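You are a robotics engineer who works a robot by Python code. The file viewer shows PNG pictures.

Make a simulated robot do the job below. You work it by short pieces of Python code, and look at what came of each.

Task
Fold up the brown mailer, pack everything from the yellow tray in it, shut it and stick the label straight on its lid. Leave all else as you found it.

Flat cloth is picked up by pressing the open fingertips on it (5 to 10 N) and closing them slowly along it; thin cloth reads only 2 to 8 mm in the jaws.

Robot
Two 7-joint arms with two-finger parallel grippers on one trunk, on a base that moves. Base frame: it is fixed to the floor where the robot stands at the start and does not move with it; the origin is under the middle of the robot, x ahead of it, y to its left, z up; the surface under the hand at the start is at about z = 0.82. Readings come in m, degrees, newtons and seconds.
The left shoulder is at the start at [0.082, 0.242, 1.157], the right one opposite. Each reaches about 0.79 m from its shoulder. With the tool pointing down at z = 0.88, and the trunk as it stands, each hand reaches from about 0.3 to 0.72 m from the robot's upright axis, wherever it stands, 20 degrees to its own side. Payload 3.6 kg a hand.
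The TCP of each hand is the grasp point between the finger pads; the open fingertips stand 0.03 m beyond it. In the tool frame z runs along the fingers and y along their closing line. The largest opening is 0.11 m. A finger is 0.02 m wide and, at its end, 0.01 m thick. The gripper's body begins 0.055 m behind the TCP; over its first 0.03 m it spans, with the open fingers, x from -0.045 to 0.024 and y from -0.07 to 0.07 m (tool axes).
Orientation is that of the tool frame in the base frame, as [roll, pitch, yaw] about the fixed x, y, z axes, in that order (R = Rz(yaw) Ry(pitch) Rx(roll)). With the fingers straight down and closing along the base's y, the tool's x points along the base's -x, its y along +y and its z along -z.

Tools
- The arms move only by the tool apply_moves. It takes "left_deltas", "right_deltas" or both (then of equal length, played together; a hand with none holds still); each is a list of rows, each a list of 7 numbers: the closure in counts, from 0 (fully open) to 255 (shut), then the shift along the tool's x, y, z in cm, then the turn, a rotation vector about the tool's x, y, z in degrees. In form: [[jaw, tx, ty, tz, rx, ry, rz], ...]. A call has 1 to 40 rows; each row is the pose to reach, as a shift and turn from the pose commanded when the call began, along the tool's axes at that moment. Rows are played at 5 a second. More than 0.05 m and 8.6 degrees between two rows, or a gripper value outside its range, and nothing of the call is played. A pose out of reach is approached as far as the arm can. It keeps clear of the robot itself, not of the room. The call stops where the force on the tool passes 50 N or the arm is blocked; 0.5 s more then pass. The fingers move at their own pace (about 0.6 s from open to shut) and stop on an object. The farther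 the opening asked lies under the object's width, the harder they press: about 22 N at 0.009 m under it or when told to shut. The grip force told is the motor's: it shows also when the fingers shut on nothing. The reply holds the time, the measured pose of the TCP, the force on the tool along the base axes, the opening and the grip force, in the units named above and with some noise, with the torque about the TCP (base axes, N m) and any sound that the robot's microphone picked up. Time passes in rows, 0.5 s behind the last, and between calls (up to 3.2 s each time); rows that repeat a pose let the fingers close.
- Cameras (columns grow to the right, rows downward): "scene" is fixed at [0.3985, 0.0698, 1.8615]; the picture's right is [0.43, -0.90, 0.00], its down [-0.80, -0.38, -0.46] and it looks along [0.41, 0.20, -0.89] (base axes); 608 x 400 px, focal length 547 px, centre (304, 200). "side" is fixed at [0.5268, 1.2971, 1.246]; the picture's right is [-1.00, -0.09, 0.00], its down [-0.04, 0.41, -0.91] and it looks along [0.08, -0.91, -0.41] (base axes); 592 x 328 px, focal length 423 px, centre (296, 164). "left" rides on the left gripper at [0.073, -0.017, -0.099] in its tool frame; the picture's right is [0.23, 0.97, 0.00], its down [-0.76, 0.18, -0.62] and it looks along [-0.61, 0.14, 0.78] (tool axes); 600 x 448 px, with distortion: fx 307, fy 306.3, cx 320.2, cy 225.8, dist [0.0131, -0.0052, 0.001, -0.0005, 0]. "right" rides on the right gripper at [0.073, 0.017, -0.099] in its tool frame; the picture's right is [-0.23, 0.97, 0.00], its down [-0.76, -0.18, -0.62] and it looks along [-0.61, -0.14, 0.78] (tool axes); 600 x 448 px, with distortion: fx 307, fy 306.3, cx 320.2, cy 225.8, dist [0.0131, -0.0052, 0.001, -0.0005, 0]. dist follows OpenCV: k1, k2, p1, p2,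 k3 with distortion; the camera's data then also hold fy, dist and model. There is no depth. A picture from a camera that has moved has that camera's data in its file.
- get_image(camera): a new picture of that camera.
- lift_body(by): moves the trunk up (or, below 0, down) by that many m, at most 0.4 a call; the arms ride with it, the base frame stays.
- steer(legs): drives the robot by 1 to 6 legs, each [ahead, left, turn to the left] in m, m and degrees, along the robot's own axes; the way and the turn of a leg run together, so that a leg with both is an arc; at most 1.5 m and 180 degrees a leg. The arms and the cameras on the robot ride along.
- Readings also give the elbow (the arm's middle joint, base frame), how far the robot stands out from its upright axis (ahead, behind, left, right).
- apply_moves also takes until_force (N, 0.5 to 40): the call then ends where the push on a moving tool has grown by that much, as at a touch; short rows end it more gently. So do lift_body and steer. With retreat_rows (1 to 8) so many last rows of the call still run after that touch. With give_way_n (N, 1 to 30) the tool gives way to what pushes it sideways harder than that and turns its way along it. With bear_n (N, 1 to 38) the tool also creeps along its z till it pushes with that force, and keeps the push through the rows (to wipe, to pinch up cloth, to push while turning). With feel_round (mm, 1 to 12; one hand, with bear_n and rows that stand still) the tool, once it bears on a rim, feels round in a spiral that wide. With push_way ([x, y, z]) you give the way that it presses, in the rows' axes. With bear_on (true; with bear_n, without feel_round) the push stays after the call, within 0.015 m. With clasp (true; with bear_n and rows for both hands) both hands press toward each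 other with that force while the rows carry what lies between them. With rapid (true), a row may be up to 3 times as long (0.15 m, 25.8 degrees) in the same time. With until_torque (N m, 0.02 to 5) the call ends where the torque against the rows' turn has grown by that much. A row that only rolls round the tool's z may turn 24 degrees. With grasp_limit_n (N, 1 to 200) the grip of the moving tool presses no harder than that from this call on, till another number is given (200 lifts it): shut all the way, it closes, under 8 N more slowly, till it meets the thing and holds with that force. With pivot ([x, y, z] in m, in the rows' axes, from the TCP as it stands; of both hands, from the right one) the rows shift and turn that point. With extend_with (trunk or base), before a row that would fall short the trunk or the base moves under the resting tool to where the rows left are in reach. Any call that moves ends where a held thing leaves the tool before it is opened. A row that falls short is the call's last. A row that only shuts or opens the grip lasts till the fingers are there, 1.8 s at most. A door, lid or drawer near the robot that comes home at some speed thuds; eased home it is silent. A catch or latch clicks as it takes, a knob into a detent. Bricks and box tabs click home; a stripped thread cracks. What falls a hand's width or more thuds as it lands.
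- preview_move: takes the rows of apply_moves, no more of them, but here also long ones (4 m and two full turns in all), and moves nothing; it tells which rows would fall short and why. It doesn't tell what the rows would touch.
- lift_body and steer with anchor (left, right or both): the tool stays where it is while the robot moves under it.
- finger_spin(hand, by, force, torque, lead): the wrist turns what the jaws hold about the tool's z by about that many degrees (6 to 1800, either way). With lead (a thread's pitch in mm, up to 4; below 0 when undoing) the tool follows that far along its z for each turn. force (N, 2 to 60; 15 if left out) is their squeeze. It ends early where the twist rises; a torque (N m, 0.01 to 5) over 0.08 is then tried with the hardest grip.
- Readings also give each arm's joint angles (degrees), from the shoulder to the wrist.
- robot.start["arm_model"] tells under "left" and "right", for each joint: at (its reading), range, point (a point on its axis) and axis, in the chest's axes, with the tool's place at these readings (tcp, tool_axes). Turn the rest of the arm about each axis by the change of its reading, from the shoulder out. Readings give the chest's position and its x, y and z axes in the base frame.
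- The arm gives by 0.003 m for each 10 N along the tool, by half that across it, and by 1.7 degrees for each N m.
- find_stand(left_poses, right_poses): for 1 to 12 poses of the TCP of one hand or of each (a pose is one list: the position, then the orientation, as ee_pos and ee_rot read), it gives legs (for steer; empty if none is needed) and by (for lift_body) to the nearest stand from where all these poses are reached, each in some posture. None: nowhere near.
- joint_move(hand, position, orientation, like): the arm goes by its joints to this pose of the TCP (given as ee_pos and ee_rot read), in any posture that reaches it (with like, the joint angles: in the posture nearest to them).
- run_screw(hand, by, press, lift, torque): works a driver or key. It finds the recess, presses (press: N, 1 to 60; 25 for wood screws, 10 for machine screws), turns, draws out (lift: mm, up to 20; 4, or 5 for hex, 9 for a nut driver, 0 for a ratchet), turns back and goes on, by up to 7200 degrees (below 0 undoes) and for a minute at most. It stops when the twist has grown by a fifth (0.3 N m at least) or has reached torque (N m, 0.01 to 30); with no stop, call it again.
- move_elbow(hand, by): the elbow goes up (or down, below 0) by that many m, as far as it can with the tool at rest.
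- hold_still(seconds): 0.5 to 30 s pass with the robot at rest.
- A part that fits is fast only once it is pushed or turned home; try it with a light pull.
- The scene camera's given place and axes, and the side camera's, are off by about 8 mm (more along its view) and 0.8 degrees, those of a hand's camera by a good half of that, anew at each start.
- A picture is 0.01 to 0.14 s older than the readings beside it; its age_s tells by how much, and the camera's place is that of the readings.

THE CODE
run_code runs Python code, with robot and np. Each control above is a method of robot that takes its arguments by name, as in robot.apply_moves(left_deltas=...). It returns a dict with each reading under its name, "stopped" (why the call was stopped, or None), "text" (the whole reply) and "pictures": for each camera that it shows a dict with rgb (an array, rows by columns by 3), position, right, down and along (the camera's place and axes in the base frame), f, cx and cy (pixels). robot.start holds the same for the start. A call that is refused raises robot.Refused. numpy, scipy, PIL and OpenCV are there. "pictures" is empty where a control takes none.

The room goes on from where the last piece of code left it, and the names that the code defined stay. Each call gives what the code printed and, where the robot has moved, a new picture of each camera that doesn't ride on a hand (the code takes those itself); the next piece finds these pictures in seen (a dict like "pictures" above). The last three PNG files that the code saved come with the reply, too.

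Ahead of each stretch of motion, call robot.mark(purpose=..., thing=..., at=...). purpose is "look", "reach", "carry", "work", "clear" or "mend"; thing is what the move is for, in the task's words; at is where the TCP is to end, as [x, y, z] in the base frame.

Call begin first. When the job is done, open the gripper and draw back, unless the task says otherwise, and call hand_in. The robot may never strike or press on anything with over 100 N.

Request:
begin()

```text
The code runs in /workdir/runs/start0.
time: 0.0
left_ee_pos: [0.2271, 0.6767, 1.0473]
left_ee_rot: [-180.0, -0.1, -180.0]
left_wrist_force: [-0.4, 0.0, -0.5]
left_ft_torque: [0.01, 0.02, -0.01]
left_opening: 0.1102
left_gripper_force: 0.1
left_joint angles: [102.7, 29.1, 76.6, 90.0, 42.0, 127.7, 14.9]
left_elbow: [0.3393, 0.4179, 1.1773]
right_ee_pos: [0.4104, 0.0221, 0.9682]
right_ee_rot: [-180.0, -0.1, 180.0]
right_wrist_force: [0.7, -0.2, -1.1]
right_ft_torque: [0.01, -0.03, 0.04]
right_opening: 0.1101
right_gripper_force: 0.1
right_joint angles: [114.4, 8.2, -104.8, 102.5, -104.5, 89.1, -115.3]
right_elbow: [0.3848, -0.2566, 1.2279]
trunk travel left (down, up): [-0.273, 0.49]
robot x, y, heading: [0.0015, -0.0001, 0.1]
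stands out: [0.47, 0.27, 0.747, 0.317]
chest position: [0.0634, -0.0004, 1.1602]
chest axes: [[0.9849, 0.0, -0.1731], [0.0, 1.0, -0.0002], [0.1731, 0.0002, 0.9849]]
at 0 s; pictures: scene, side
```

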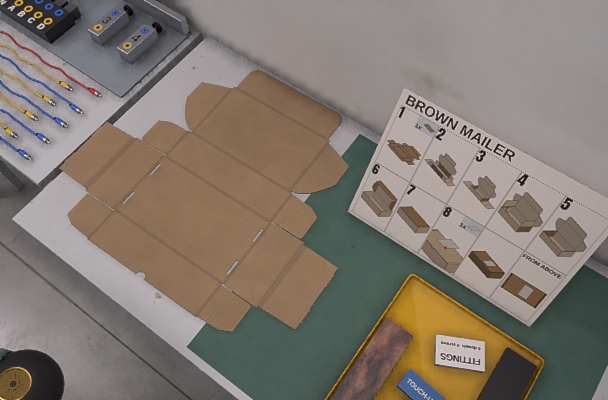

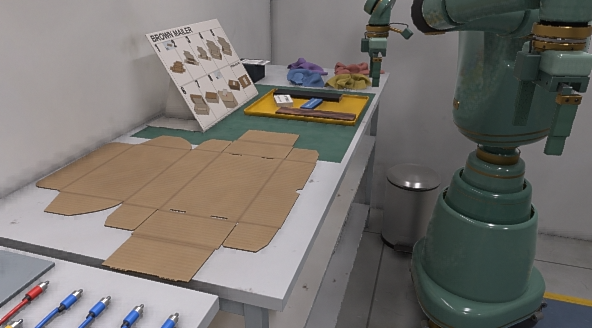

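```python
from PIL import Image
import cv2, json
print(robot.start.keys())
print(robot.start['arm_model'])
P={}
for c in ['scene','side','left','right']:
    r=robot.get_image(camera=c)
    p=r['pictures'][c]; P[c]=p
    print(c,{k:v for k,v in p.items() if k!='rgb'})
def save(p,name,s=2,box=None):
    im=Image.fromarray(p['rgb'] if isinstance(p,dict) else p)
    if box: im=im.crop(box)
    im=im.resize((int(im.width*s),int(im.height*s)),Image.LANCZOS); im.save(name)
save(P['scene'],'a.png',5,(340,80,608,335))
save(P['left'],'b.png',2)
save(P['right'],'c.png',2)
```

```text
dict_keys(['stopped', 'text', 'time', 'left_ee_pos', 'left_ee_rot', 'left_wrist_force', 'left_ft_torque', 'left_opening', 'left_gripper_force', 'left_joint angles', 'left_elbow', 'right_ee_pos', 'right_ee_rot', 'right_wrist_force', 'right_ft_torque', 'right_opening', 'right_gripper_force', 'right_joint angles', 'right_elbow', 'trunk travel left (down, up)', 'robot x, y, heading', 'stands out', 'chest position', 'chest axes', 'pictures', 'arm_model'])
{'left': {'at': [102.69, 29.06, 76.59, 90.0, 41.99, 127.73, 14.85], 'range': [[-66.0, 170.0], [-23.0, 147.0], [-147.0, 147.0], [2.0, 144.0], [-164.0, 164.0], [-164.0, 164.0], [-172.0, 172.0]], 'point': [[0.0193, 0.1734, 0.0002], [0.0193, 0.2414, 0.0002], [0.0991, 0.2869, 0.0183], [0.2704, 0.4178, 0.0639], [0.2481, 0.5103, 0.0808], [0.1478, 0.6768, 0.1048], [0.1573, 0.6768, 0.0506]], 'axis': [[0.0, -1.0, -0.0002], [-0.2202, -0.0002, 0.9754], [-0.8526, -0.4857, -0.1926], [-0.1043, -0.203, 0.9736], [0.512, -0.8502, -0.1224], [-0.305, -0.8373, 0.4538], [-0.173, -0.0005, 0.9849]], 'slides': [False, False, False, False, False, False, False], 'tcp': [0.1807, 0.6769, -0.0824], 'tool_axes': [[-0.9849, -0.0001, -0.173], [-0.0001, 1.0, 0.0005], [0.173, 0.0005, -0.9849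]]}, 'right': {'at': [114.41, 8.19, -104.8, 102.52, -104.49, 89.11, -115.32], 'range': [[-66.0, 170.0], [-23.0, 147.0], [-147.0, 147.0], [2.0, 144.0], [-164.0, 164.0], [-164.0, 164.0], [-172.0, 172.0]], 'point': [[0.0193, -0.174, 0.0001], [0.0193, -0.242, 0.0001], [0.1037, -0.2553, 0.0385], [0.3072, -0.2585, 0.1228], [0.3371, -0.1676, 0.1094], [0.343, 0.0214, 0.0585], [0.3525, 0.0215, 0.0043]], 'axis': [[0.0, -1.0, -0.0002], [0.4138, 0.0002, -0.9104], [0.9011, -0.1424, 0.4096], [-0.367, 0.2526, 0.8953], [0.0302, 0.9651, -0.26], [-0.6848, 0.3707, -0.6274], [0.1723, 0.0005, -0.985]], 'slides': [False, False, False, False, False, False, False], 'tcp': [0.3758, 0.0215, -0.1287], 'tool_axes': [[-0.985, 0.0001, -0.1723], [0.0, 1.0, 0.0006], [0.1723, 0.0005, -0.985]]}}
scene {'position': array([0.3985, 0.0698, 1.8615]), 'right': array([ 0.4261, -0.9047,  0.    ]), 'down': array([-0.8041, -0.3787, -0.4583]), 'along': array([ 0.4146,  0.1953, -0.8888]), 'f': 546.9, 'cx': 304.0, 'cy': 200.0, 'age_s': 0.019}
side {'position': array([0.5268, 1.2971, 1.246 ]), 'right': array([-0.9962, -0.0868,  0.    ]), 'down': array([-0.0356,  0.4089, -0.9119]), 'along': array([ 0.0792, -0.9084, -0.4105]), 'f': 423.0, 'cx': 296.0, 'cy': 164.0, 'age_s': 0.028}
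left {'position': array([0.1529, 0.6611, 1.1458]), 'right': array([-0.2262,  0.9741,  0.001 ]), 'down': array([0.7624, 0.1764, 0.6226]), 'along': array([ 0.6063,  0.1416, -0.7826]), 'f': 307.0, 'cx': 320.2, 'cy': 225.8, 'fy': 306.3, 'dist': array([ 0.0131, -0.0052,  0.001 , -0.0005,  0.    ]), 'model': 'radial', 'age_s': 0.034}
right {'position': array([0.3374, 0.0388, 1.0657]), 'right': array([2.265e-01, 9.740e-01, 6.000e-04]), 'down': array([ 0.7624, -0.1776,  0.6223]), 'along': array([ 0.6063, -0.1405, -0.7827]), 'f': 307.0, 'cx': 320.2, 'cy': 225.8, 'fy': 306.3, 'dist': array([ 0.0131, -0.0052,  0.001 , -0.0005,  0.    ]), 'model': 'radial', 'age_s': 0.031}
at 0 s; pictures: a.png, b.png, c.png
```

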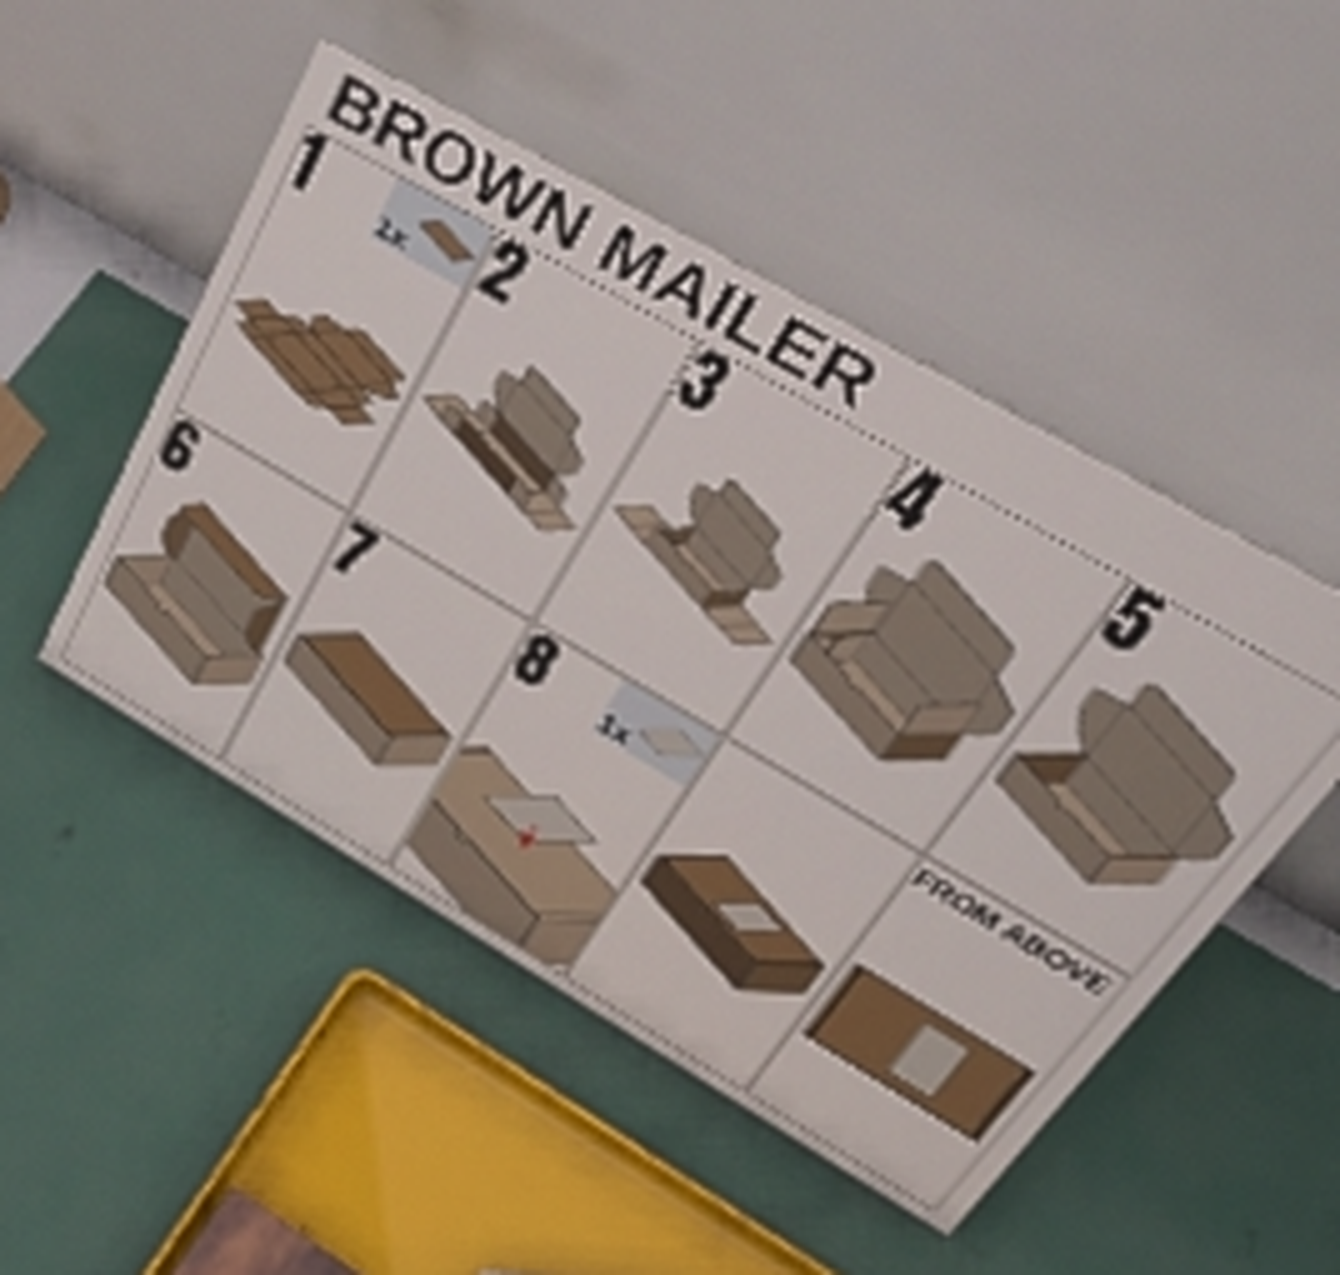

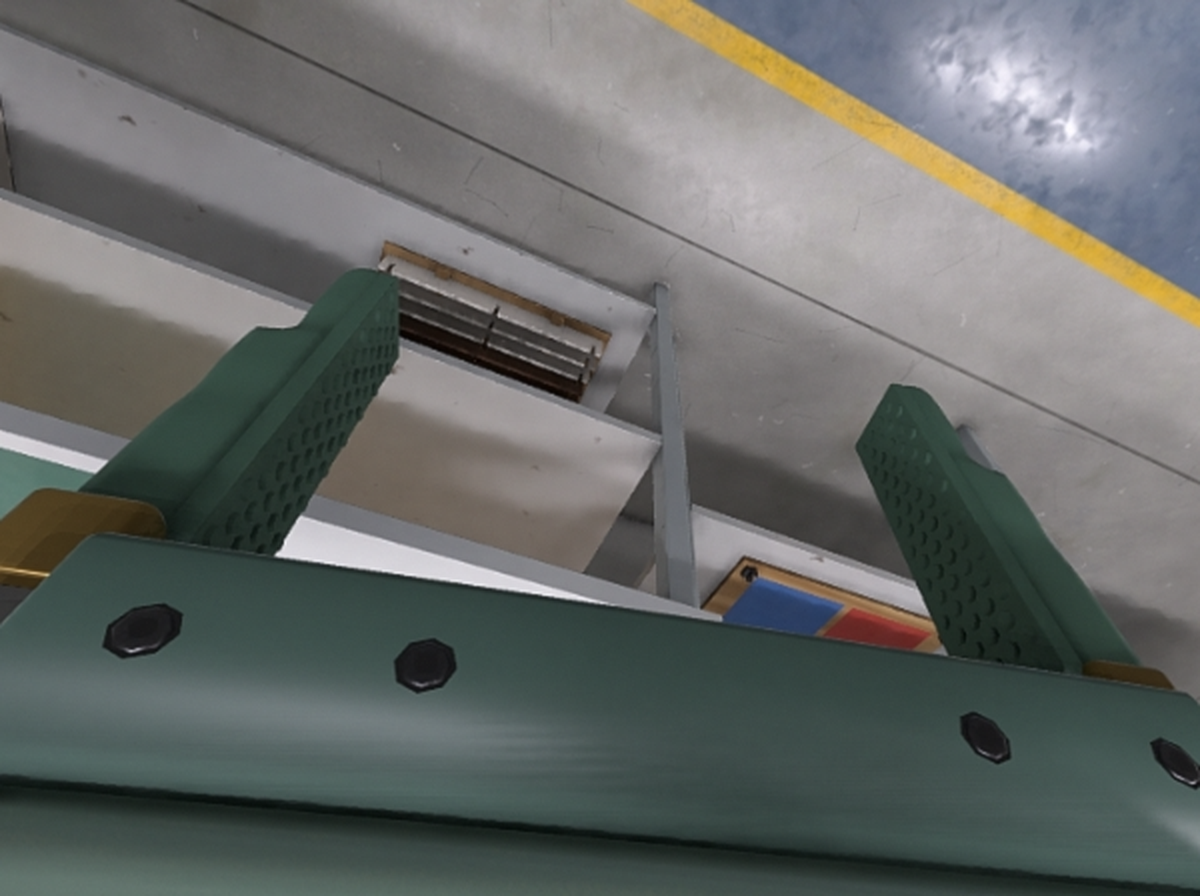

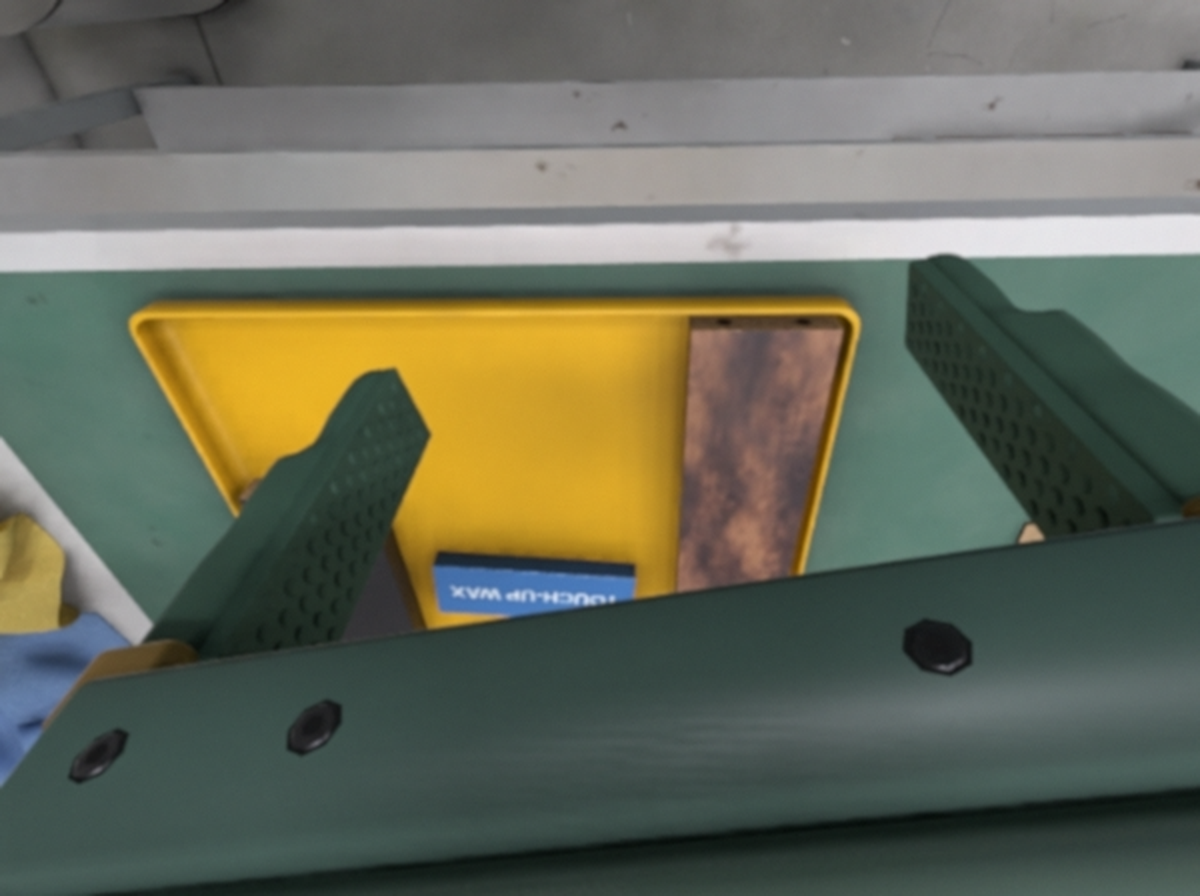

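```python
from scipy.spatial.transform import Rotation as Rot
def proj(p,X):
    X=np.asarray(X,float); d=X-p['position']
    z=d@p['along']; x=d@p['right']/z; y=d@p['down']/z
    if 'dist' in p:
        k1,k2,p1,p2,k3=p['dist']; r2=x*x+y*y; k=1+k1*r2+k2*r2**2+k3*r2**3
        x,y=x*k+2*p1*x*y+p2*(r2+2*x*x), y*k+p1*(r2+2*y*y)+2*p2*x*y
    return np.stack([p['cx']+p['f']*x,p['cy']+p.get('fy',p['f'])*y],-1)
def ray(p,u,v):
    x=(u-p['cx'])/p['f']; y=(v-p['cy'])/p.get('fy',p['f'])
    if 'dist' in p:
        x0,y0=x,y; k1,k2,p1,p2,k3=p['dist']
        for i in range(10):
            r2=x*x+y*y; k=1+k1*r2+k2*r2**2+k3*r2**3
            x=(x0-(2*p1*x*y+p2*(r2+2*x*x)))/k; y=(y0-(p1*(r2+2*y*y)+2*p2*x*y))/k
    d=p['along']+x*p['right']+y*p['down']; return d/np.linalg.norm(d)
def onz(p,u,v,z):
    d=ray(p,u,v); return p['position']+d*(z-p['position'][2])/d[2]
def tri(obs):
    A=np.zeros((3,3));b=np.zeros(3)
    for p,u,v in obs:
        d=ray(p,u,v); M=np.eye(3)-np.outer(d,d); A+=M; b+=M@p['position']
    X=np.linalg.solve(A,b)
    return X,[np.round(proj(p,X)-[u,v],1) for p,u,v in obs]
def ortho(p,z,x0,x1,y0,y1,ppm=2000,name=None,grid=0.05):
    # image: up=+x, left=+y
    H=int((x1-x0)*ppm);W=int((y1-y0)*ppm)
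    xs=x1-(np.arange(H)+.5)/ppm; ys=y1-(np.arange(W)+.5)/ppm
    X=np.stack(np.broadcast_arrays(xs[:,None],ys[None,:],z),-1)
    uv=proj(p,X).astype(np.float32)-0.5
    im=cv2.remap(p['rgb'],uv[...,0],uv[...,1],cv2.INTER_CUBIC)
    im=np.ascontiguousarray(im)
    if grid:
        for x in np.arange(np.ceil(x0/grid)*grid,x1,grid):
            r=int((x1-x)*ppm); cv2.line(im,(0,r),(14,r),(255,0,0),1); cv2.putText(im,'%.2f'%x,(16,r+4),0,0.45,(255,0,0),1)
            for y in np.arange(np.ceil(y0/grid)*grid,y1,grid):
                cv2.drawMarker(im,(int((y1-y)*ppm),r),(0,0,255),cv2.MARKER_CROSS,5,1)
        for y in np.arange(np.ceil(y0/grid)*grid,y1,grid):
            c=int((y1-y)*ppm); cv2.line(im,(c,0),(c,14),(255,0,0),1); cv2.putText(im,'%.2f'%y,(c-16,28),0,0.45,(255,0,0),1)
    if name: Image.fromarray(im).save(name)
    return im
def avg(c,n=8):
    ps=[robot.get_image(camera=c)['pictures'][c] for i in range(n)]
    p=dict(ps[-1]); p['rgb']=np.mean([q['rgb'] for q in ps],0).round().astype(np.uint8); return p
S0=avg('scene'); D0=avg('side')
ortho(S0,0.82,0.35,1.1,-0.3,1.0,1200,'a.png')
ortho(D0,0.82,0.35,1.1,-0.3,1.0,1200,'b.png')
save(D0,'c.png',5,(110,10,400,160))
```

```text
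at 0 s; pictures: a.png, b.png, c.png
```

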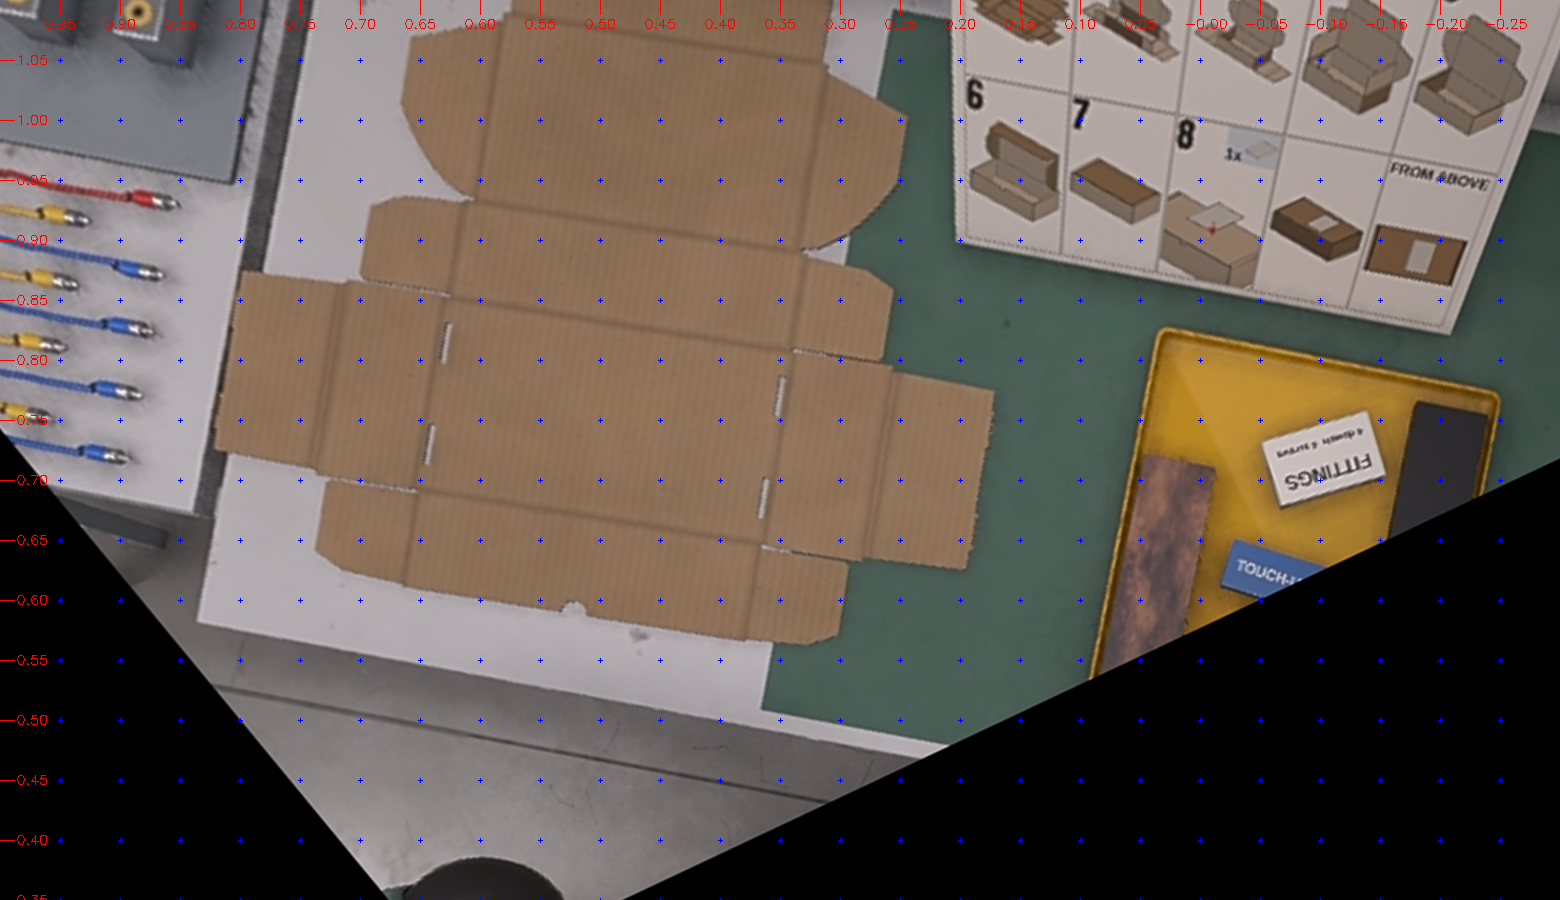

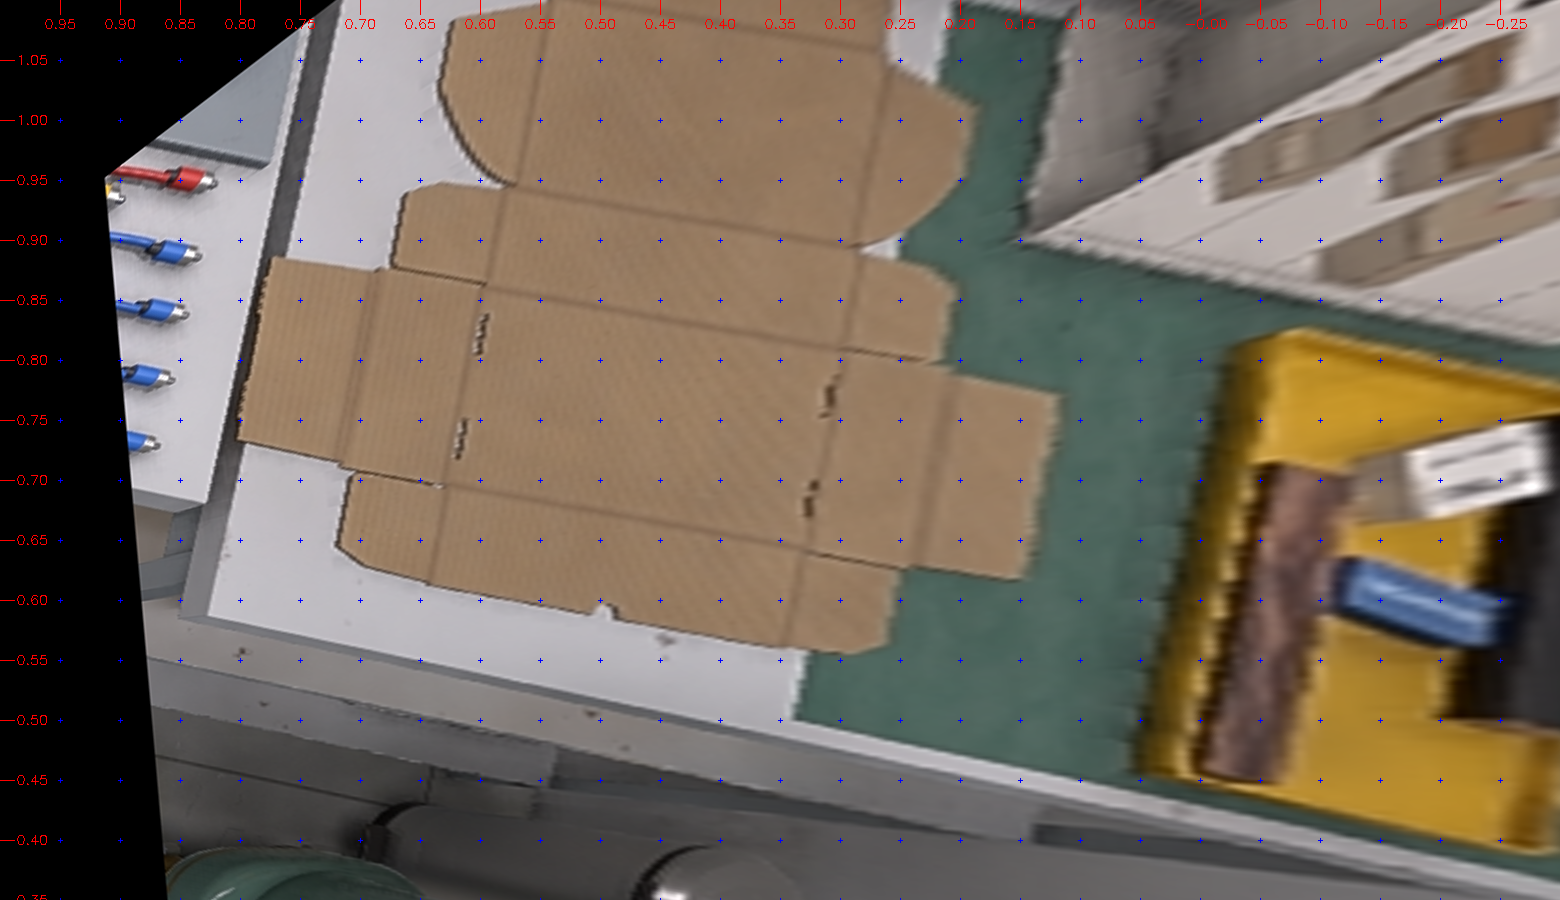

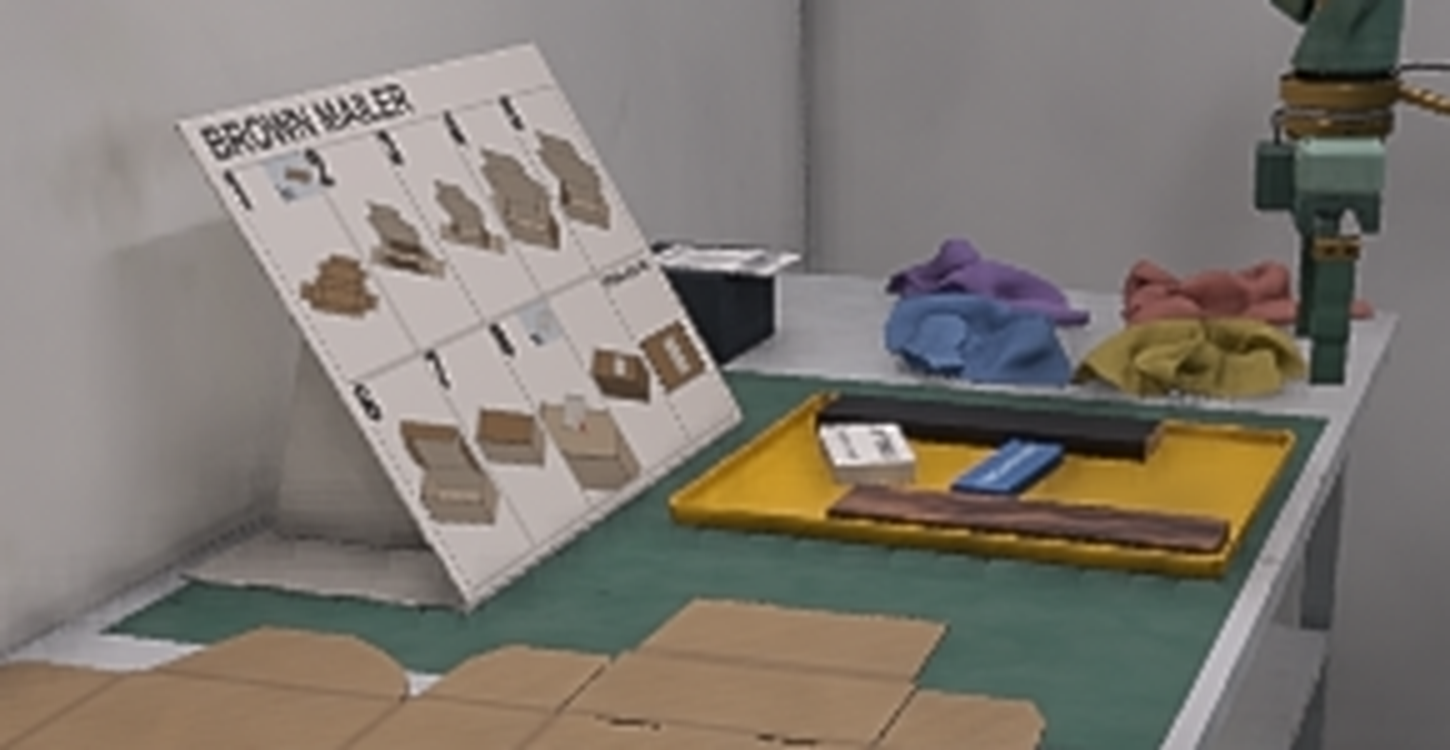

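```python
def zoom(p,name,box,s,step=10):
    im=Image.fromarray(p['rgb']).crop(box); im=im.resize((int(im.width*s),int(im.height*s)),Image.BICUBIC); a=np.array(im)
    for u in range(int(np.ceil(box[0]/step))*step,box[2],step):
        c=int((u-box[0])*s); cv2.line(a,(c,0),(c,8),(255,0,0),1)
        if (u//step)%2==0: cv2.putText(a,str(u),(c-12,20),0,0.4,(255,0,0),1)
    for v in range(int(np.ceil(box[1]/step))*step,box[3],step):
        r=int((v-box[1])*s); cv2.line(a,(0,r),(8,r),(255,0,0),1)
        if (v//step)%2==0: cv2.putText(a,str(v),(10,r+4),0,0.4,(255,0,0),1)
    Image.fromarray(a).save(name)
zoom(S0,'a.png',(50,60,360,345),4.5)
zoom(D0,'b.png',(20,115,340,315),5)
zoom(D0,'c.png',(230,0,592,170),4)
```

```text
at 0 s; pictures: a.png, b.png, c.png
```

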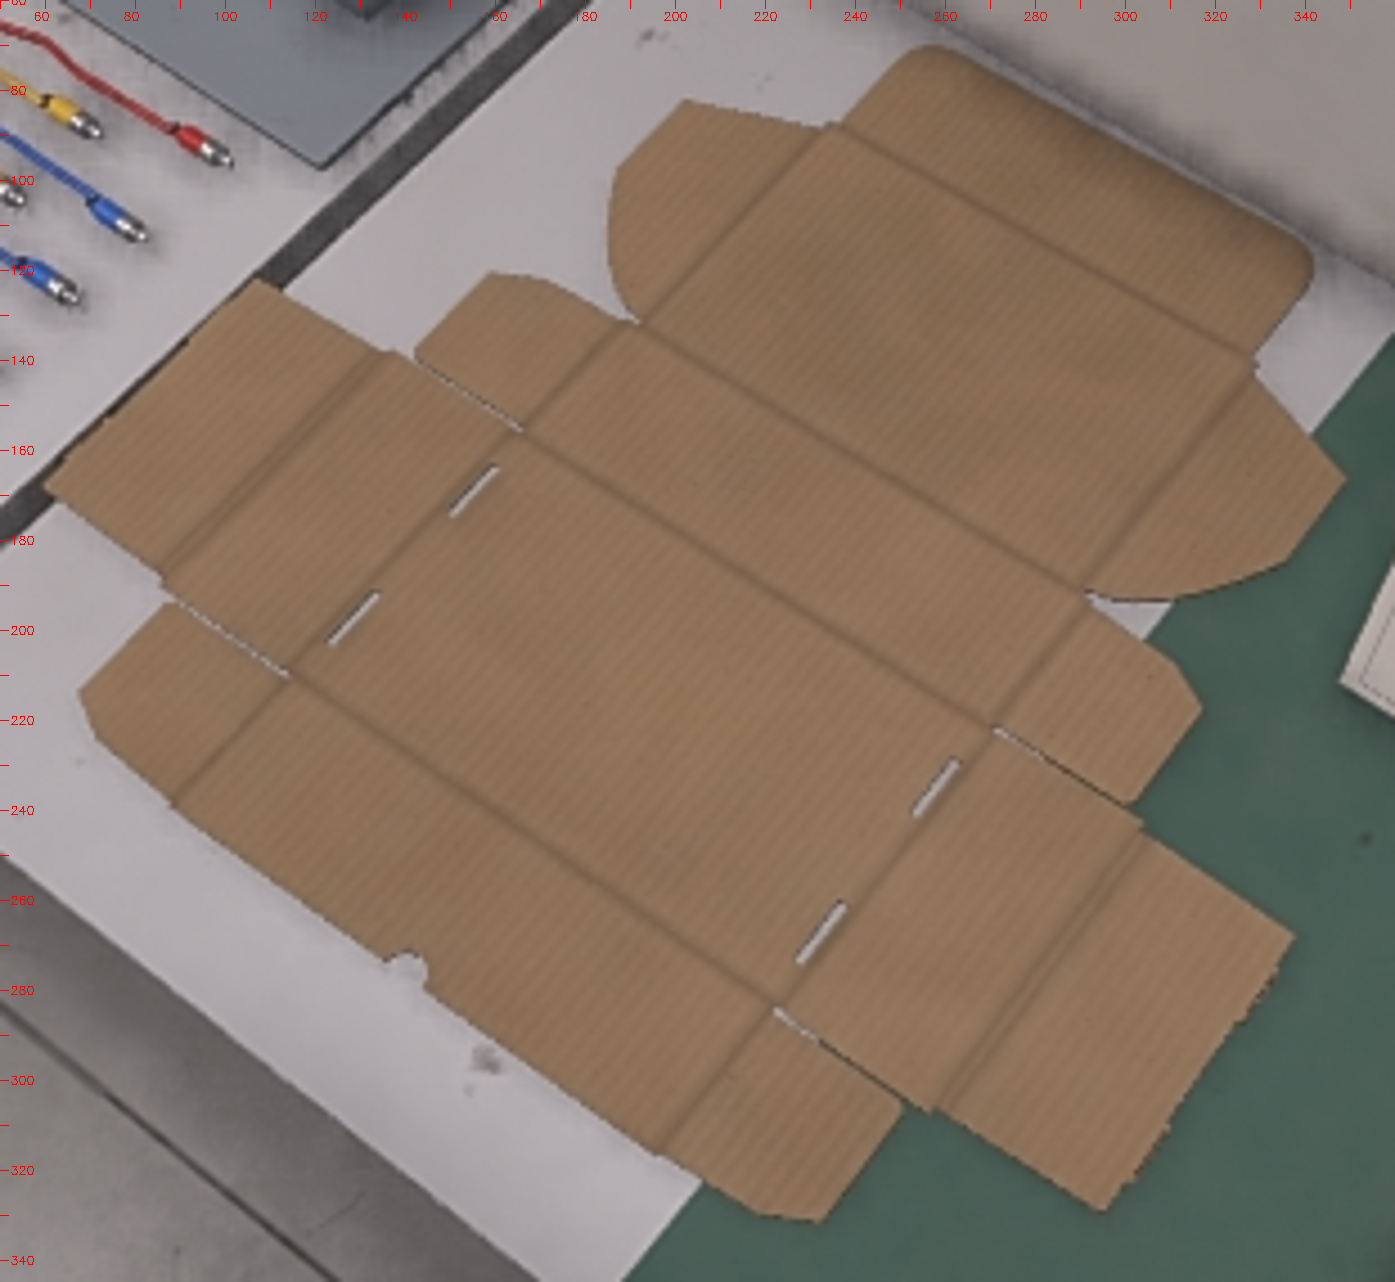

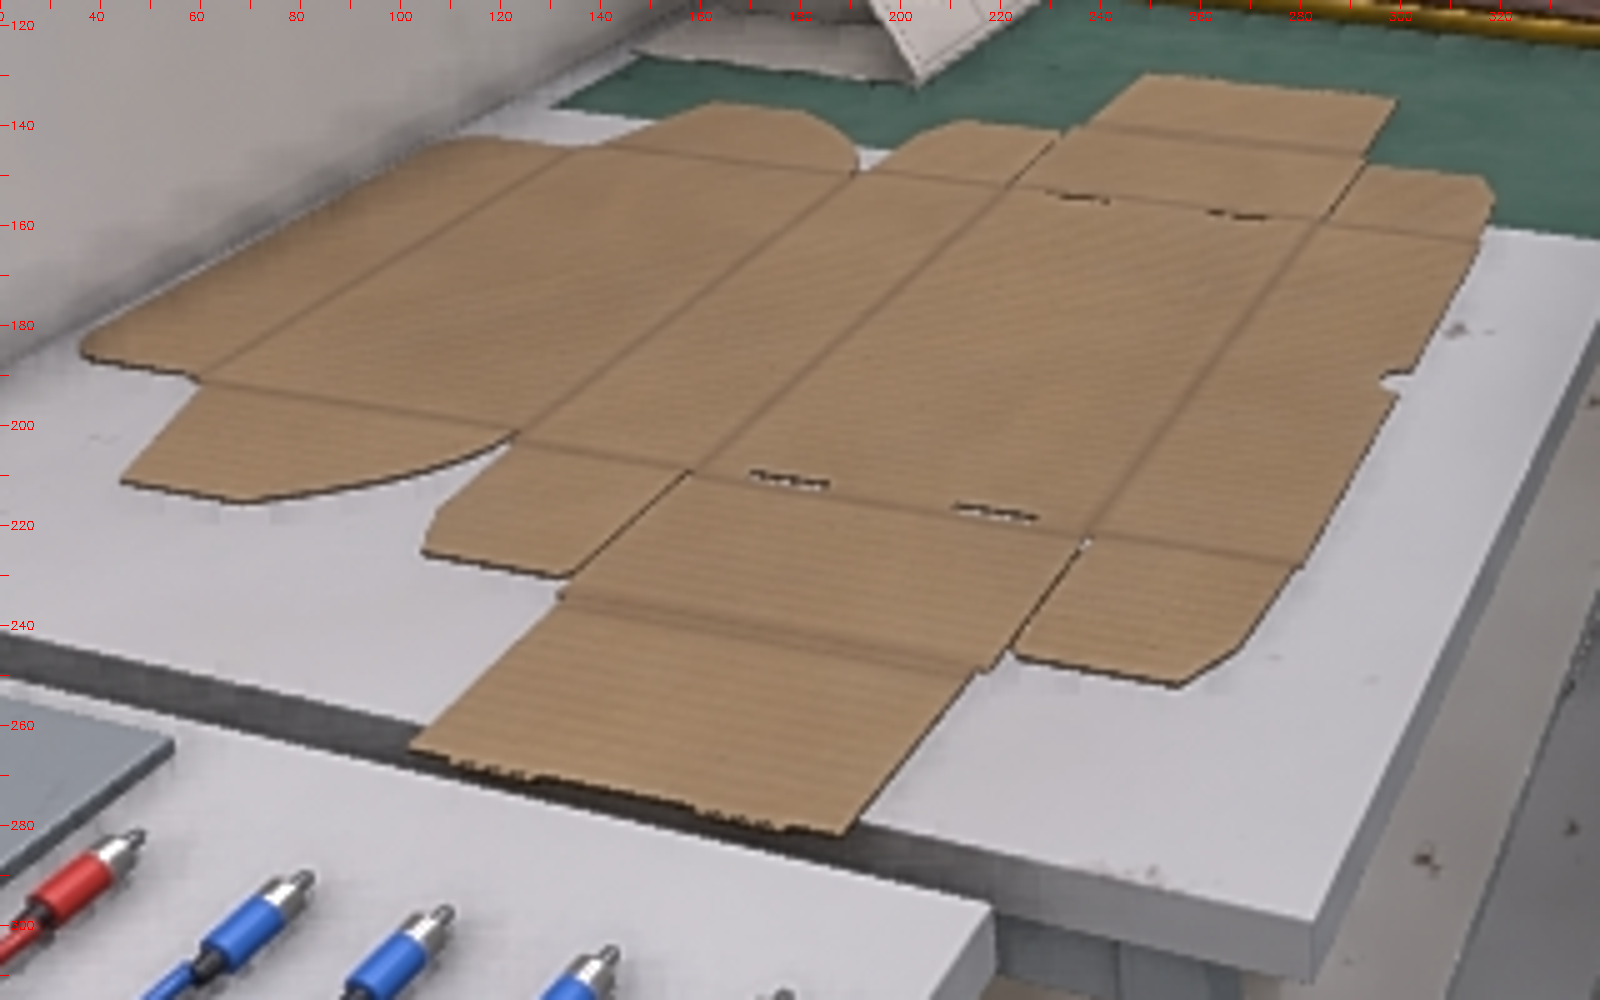

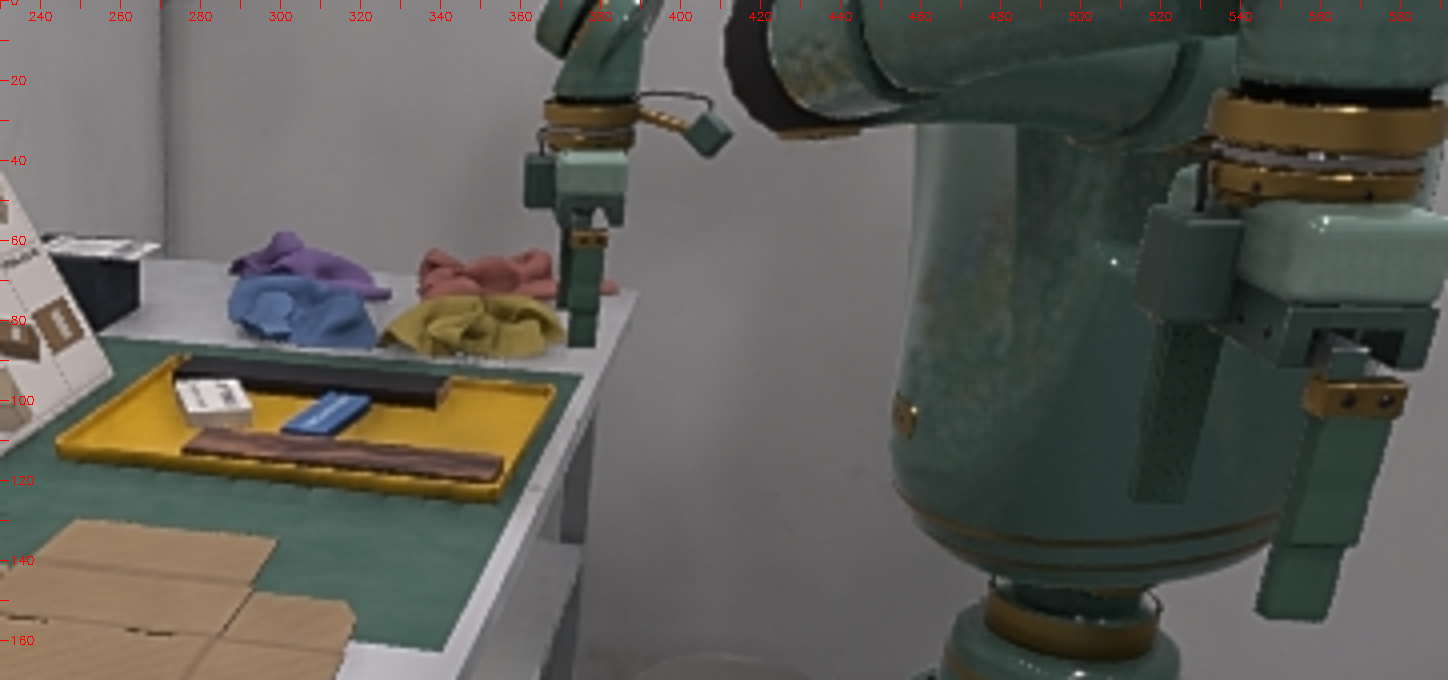

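```python
from scipy.optimize import least_squares
pts={'LIf':((257,279),(407,745)),'LIn':((44,485),(846,832)),'RIf':((1296,936),(1146,74)),'RIn':((1104,1210),(1398,98)),
'LD':((684,99),(121,481)),'RD':((1347,479),(712,102)),'BL':((524,430),(694,470)),'FL':((291,676),(1090,539)),'BR':((992,728),(1006,186)),'FR':((775,1009),(1326,219)),
'FTL':((171,804),(1302,567)),'FTR':((657,1155),(1479,243)),'HL':((640,324),(518,430)),'HR':((1085,592),(858,173)),
'sLb':((474,490),(790,480)),'sLf':((354,618),(996,513)),'sRb':((936,787),(1078,198)),'sRf':((821,932),(1239,215))}
sp={k:(50+v[0][0]/4.5,60+v[0][1]/4.5) for k,v in pts.items()}
dp={k:(20+v[1][0]/5,115+v[1][1]/5) for k,v in pts.items()}
def corr(p,c):
    q=dict(p); R=Rot.from_rotvec(c[3:6]).as_matrix()
    q['position']=p['position']+c[:3]
    for k in ['right','down','along']: q[k]=R@p[k]
    return q
fing=[((0.4104,0.0871,0.9382),(230+583/4,347/4)),((0.2271,0.7417,1.0173),(230+1290/4,619/4)),((0.2271,0.6217,1.0173),(230+1157/4,501/4))]
def res(x):
    s=corr(S0,x[:6]); d=corr(D0,x[6:12]); z=x[12]
    r=[]
    for k in pts:
        X=onz(s,*sp[k],z); r+=list((proj(d,X)-dp[k])/0.6)
    for X,uv in fing: r+=list((proj(d,X)-uv)/0.8)
    r+=list(x[:3]/0.006)+list(x[3:6]/0.009)+list(x[6:9]/0.006)+list(x[9:12]/0.009)+[(z-0.823)/0.01]
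    return r
o=least_squares(res,np.r_[np.zeros(12),0.823]); cal=o.x
print(np.round(cal,4),np.round(np.sqrt(np.mean(o.fun**2)),2)); print(np.round(o.fun,1))
Sc=corr(S0,cal[:6]); Dc=corr(D0,cal[6:12]); zt=cal[12]
W={k:onz(Sc,*sp[k],zt) for k in pts}
for k in W: print(k,np.round(W[k],4))
C=(W['BL']+W['FL']+W['BR']+W['FR'])/4
vv=(W['LIf']+W['LIn']-W['RIf']-W['RIn']); ang=np.degrees(np.arctan2(-vv[0],vv[1])); print(C,ang)
def ortho2(p,C,ang,z,u0,u1,v0,v1,ppm=2000,name=None,grid=0.05):
    a=np.radians(ang); U=np.array([np.cos(a),np.sin(a),0]); V=np.array([-np.sin(a),np.cos(a),0])
    H=int((u1-u0)*ppm);Wd=int((v1-v0)*ppm)
    us=u1-(np.arange(H)+.5)/ppm; vs=v1-(np.arange(Wd)+.5)/ppm
    X=np.array([C[0],C[1],z])+us[:,None,None]*U+vs[None,:,None]*V
    uv=proj(p,X).astype(np.float32)-0.5
    uv[((X-p['position'])@p['along'])<0.01]=-10
    im=np.ascontiguousarray(cv2.remap(p['rgb'],uv[...,0],uv[...,1],cv2.INTER_CUBIC))
    if grid:
        for x in np.arange(np.ceil(u0/grid)*grid,u1,grid):
            r=int(round((u1-x)*ppm)); cv2.line(im,(0,r),(14,r),(255,0,0),1); cv2.putText(im,'%.2f'%x,(16,r+4),0,0.45,(255,0,0),1)
            for y in np.arange(np.ceil(v0/grid)*grid,v1,grid):
                cv2.drawMarker(im,(int(round((v1-y)*ppm)),r),(0,0,255),cv2.MARKER_CROSS,5,1)
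        for y in np.arange(np.ceil(v0/grid)*grid,v1,grid):
            c=int(round((v1-y)*ppm)); cv2.line(im,(c,0),(c,14),(255,0,0),1); cv2.putText(im,'%.2f'%y,(c-16,28),0,0.45,(255,0,0),1)
    if name: Image.fromarray(im).save(name)
    return im
ortho2(Sc,C,ang,zt,-0.26,0.44,-0.4,0.4,2000,'a.png')
ortho2(Dc,C,ang,zt,-0.26,0.44,-0.4,0.4,2000,'b.png')
```

```text
[-0.0033  0.0019  0.0034  0.0029  0.0037 -0.01   -0.0041  0.0015 -0.0022
  0.008   0.0048  0.0107  0.8245] 0.73
[ 1.4  0.9 -1.6  1.1 -0.5 -0.  -1.   0.6 -1.  -0.6  0.5 -0.1 -0.1 -0.5
  1.  -1.9  1.   0.  -1.4  0.9 -0.6 -0.4  0.9 -0.5  1.3  0.4 -1.2 -0.1
  0.1  0.   0.4 -0.1 -0.1 -0.2  0.6  0.6 -0.1  0.3  0.4 -0.1 -0.1 -0.1
 -0.5  0.3  0.6  0.3  0.4 -1.1 -0.7  0.2 -0.4  0.9  0.5  1.2  0.2]
LIf [0.8737 0.7968 0.8245]
LIn [0.7272 0.8226 0.8245]
RIf [0.7672 0.1721 0.8245]
RIn [0.6204 0.1981 0.8245]
LD [1.0666 0.6547 0.8245]
RD [0.9956 0.242  0.8245]
BL [0.8523 0.6244 0.8245]
FL [0.6896 0.6535 0.8245]
BR [0.8026 0.3409 0.8245]
FR [0.6406 0.3675 0.8245]
FTL [0.6115 0.667  0.8245]
FTR [0.5621 0.3823 0.8245]
HL [0.9312 0.6036 0.8245]
HR [0.8855 0.3321 0.8245]
sLb [0.8125 0.6287 0.8245]
sLf [0.7281 0.6434 0.8245]
sRb [0.7651 0.3511 0.8245]
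sRf [0.6807 0.366  0.8245]
[0.74627707 0.49658423 0.82452213] -9.687676521761974
at 0 s; pictures: a.png, b.png
```

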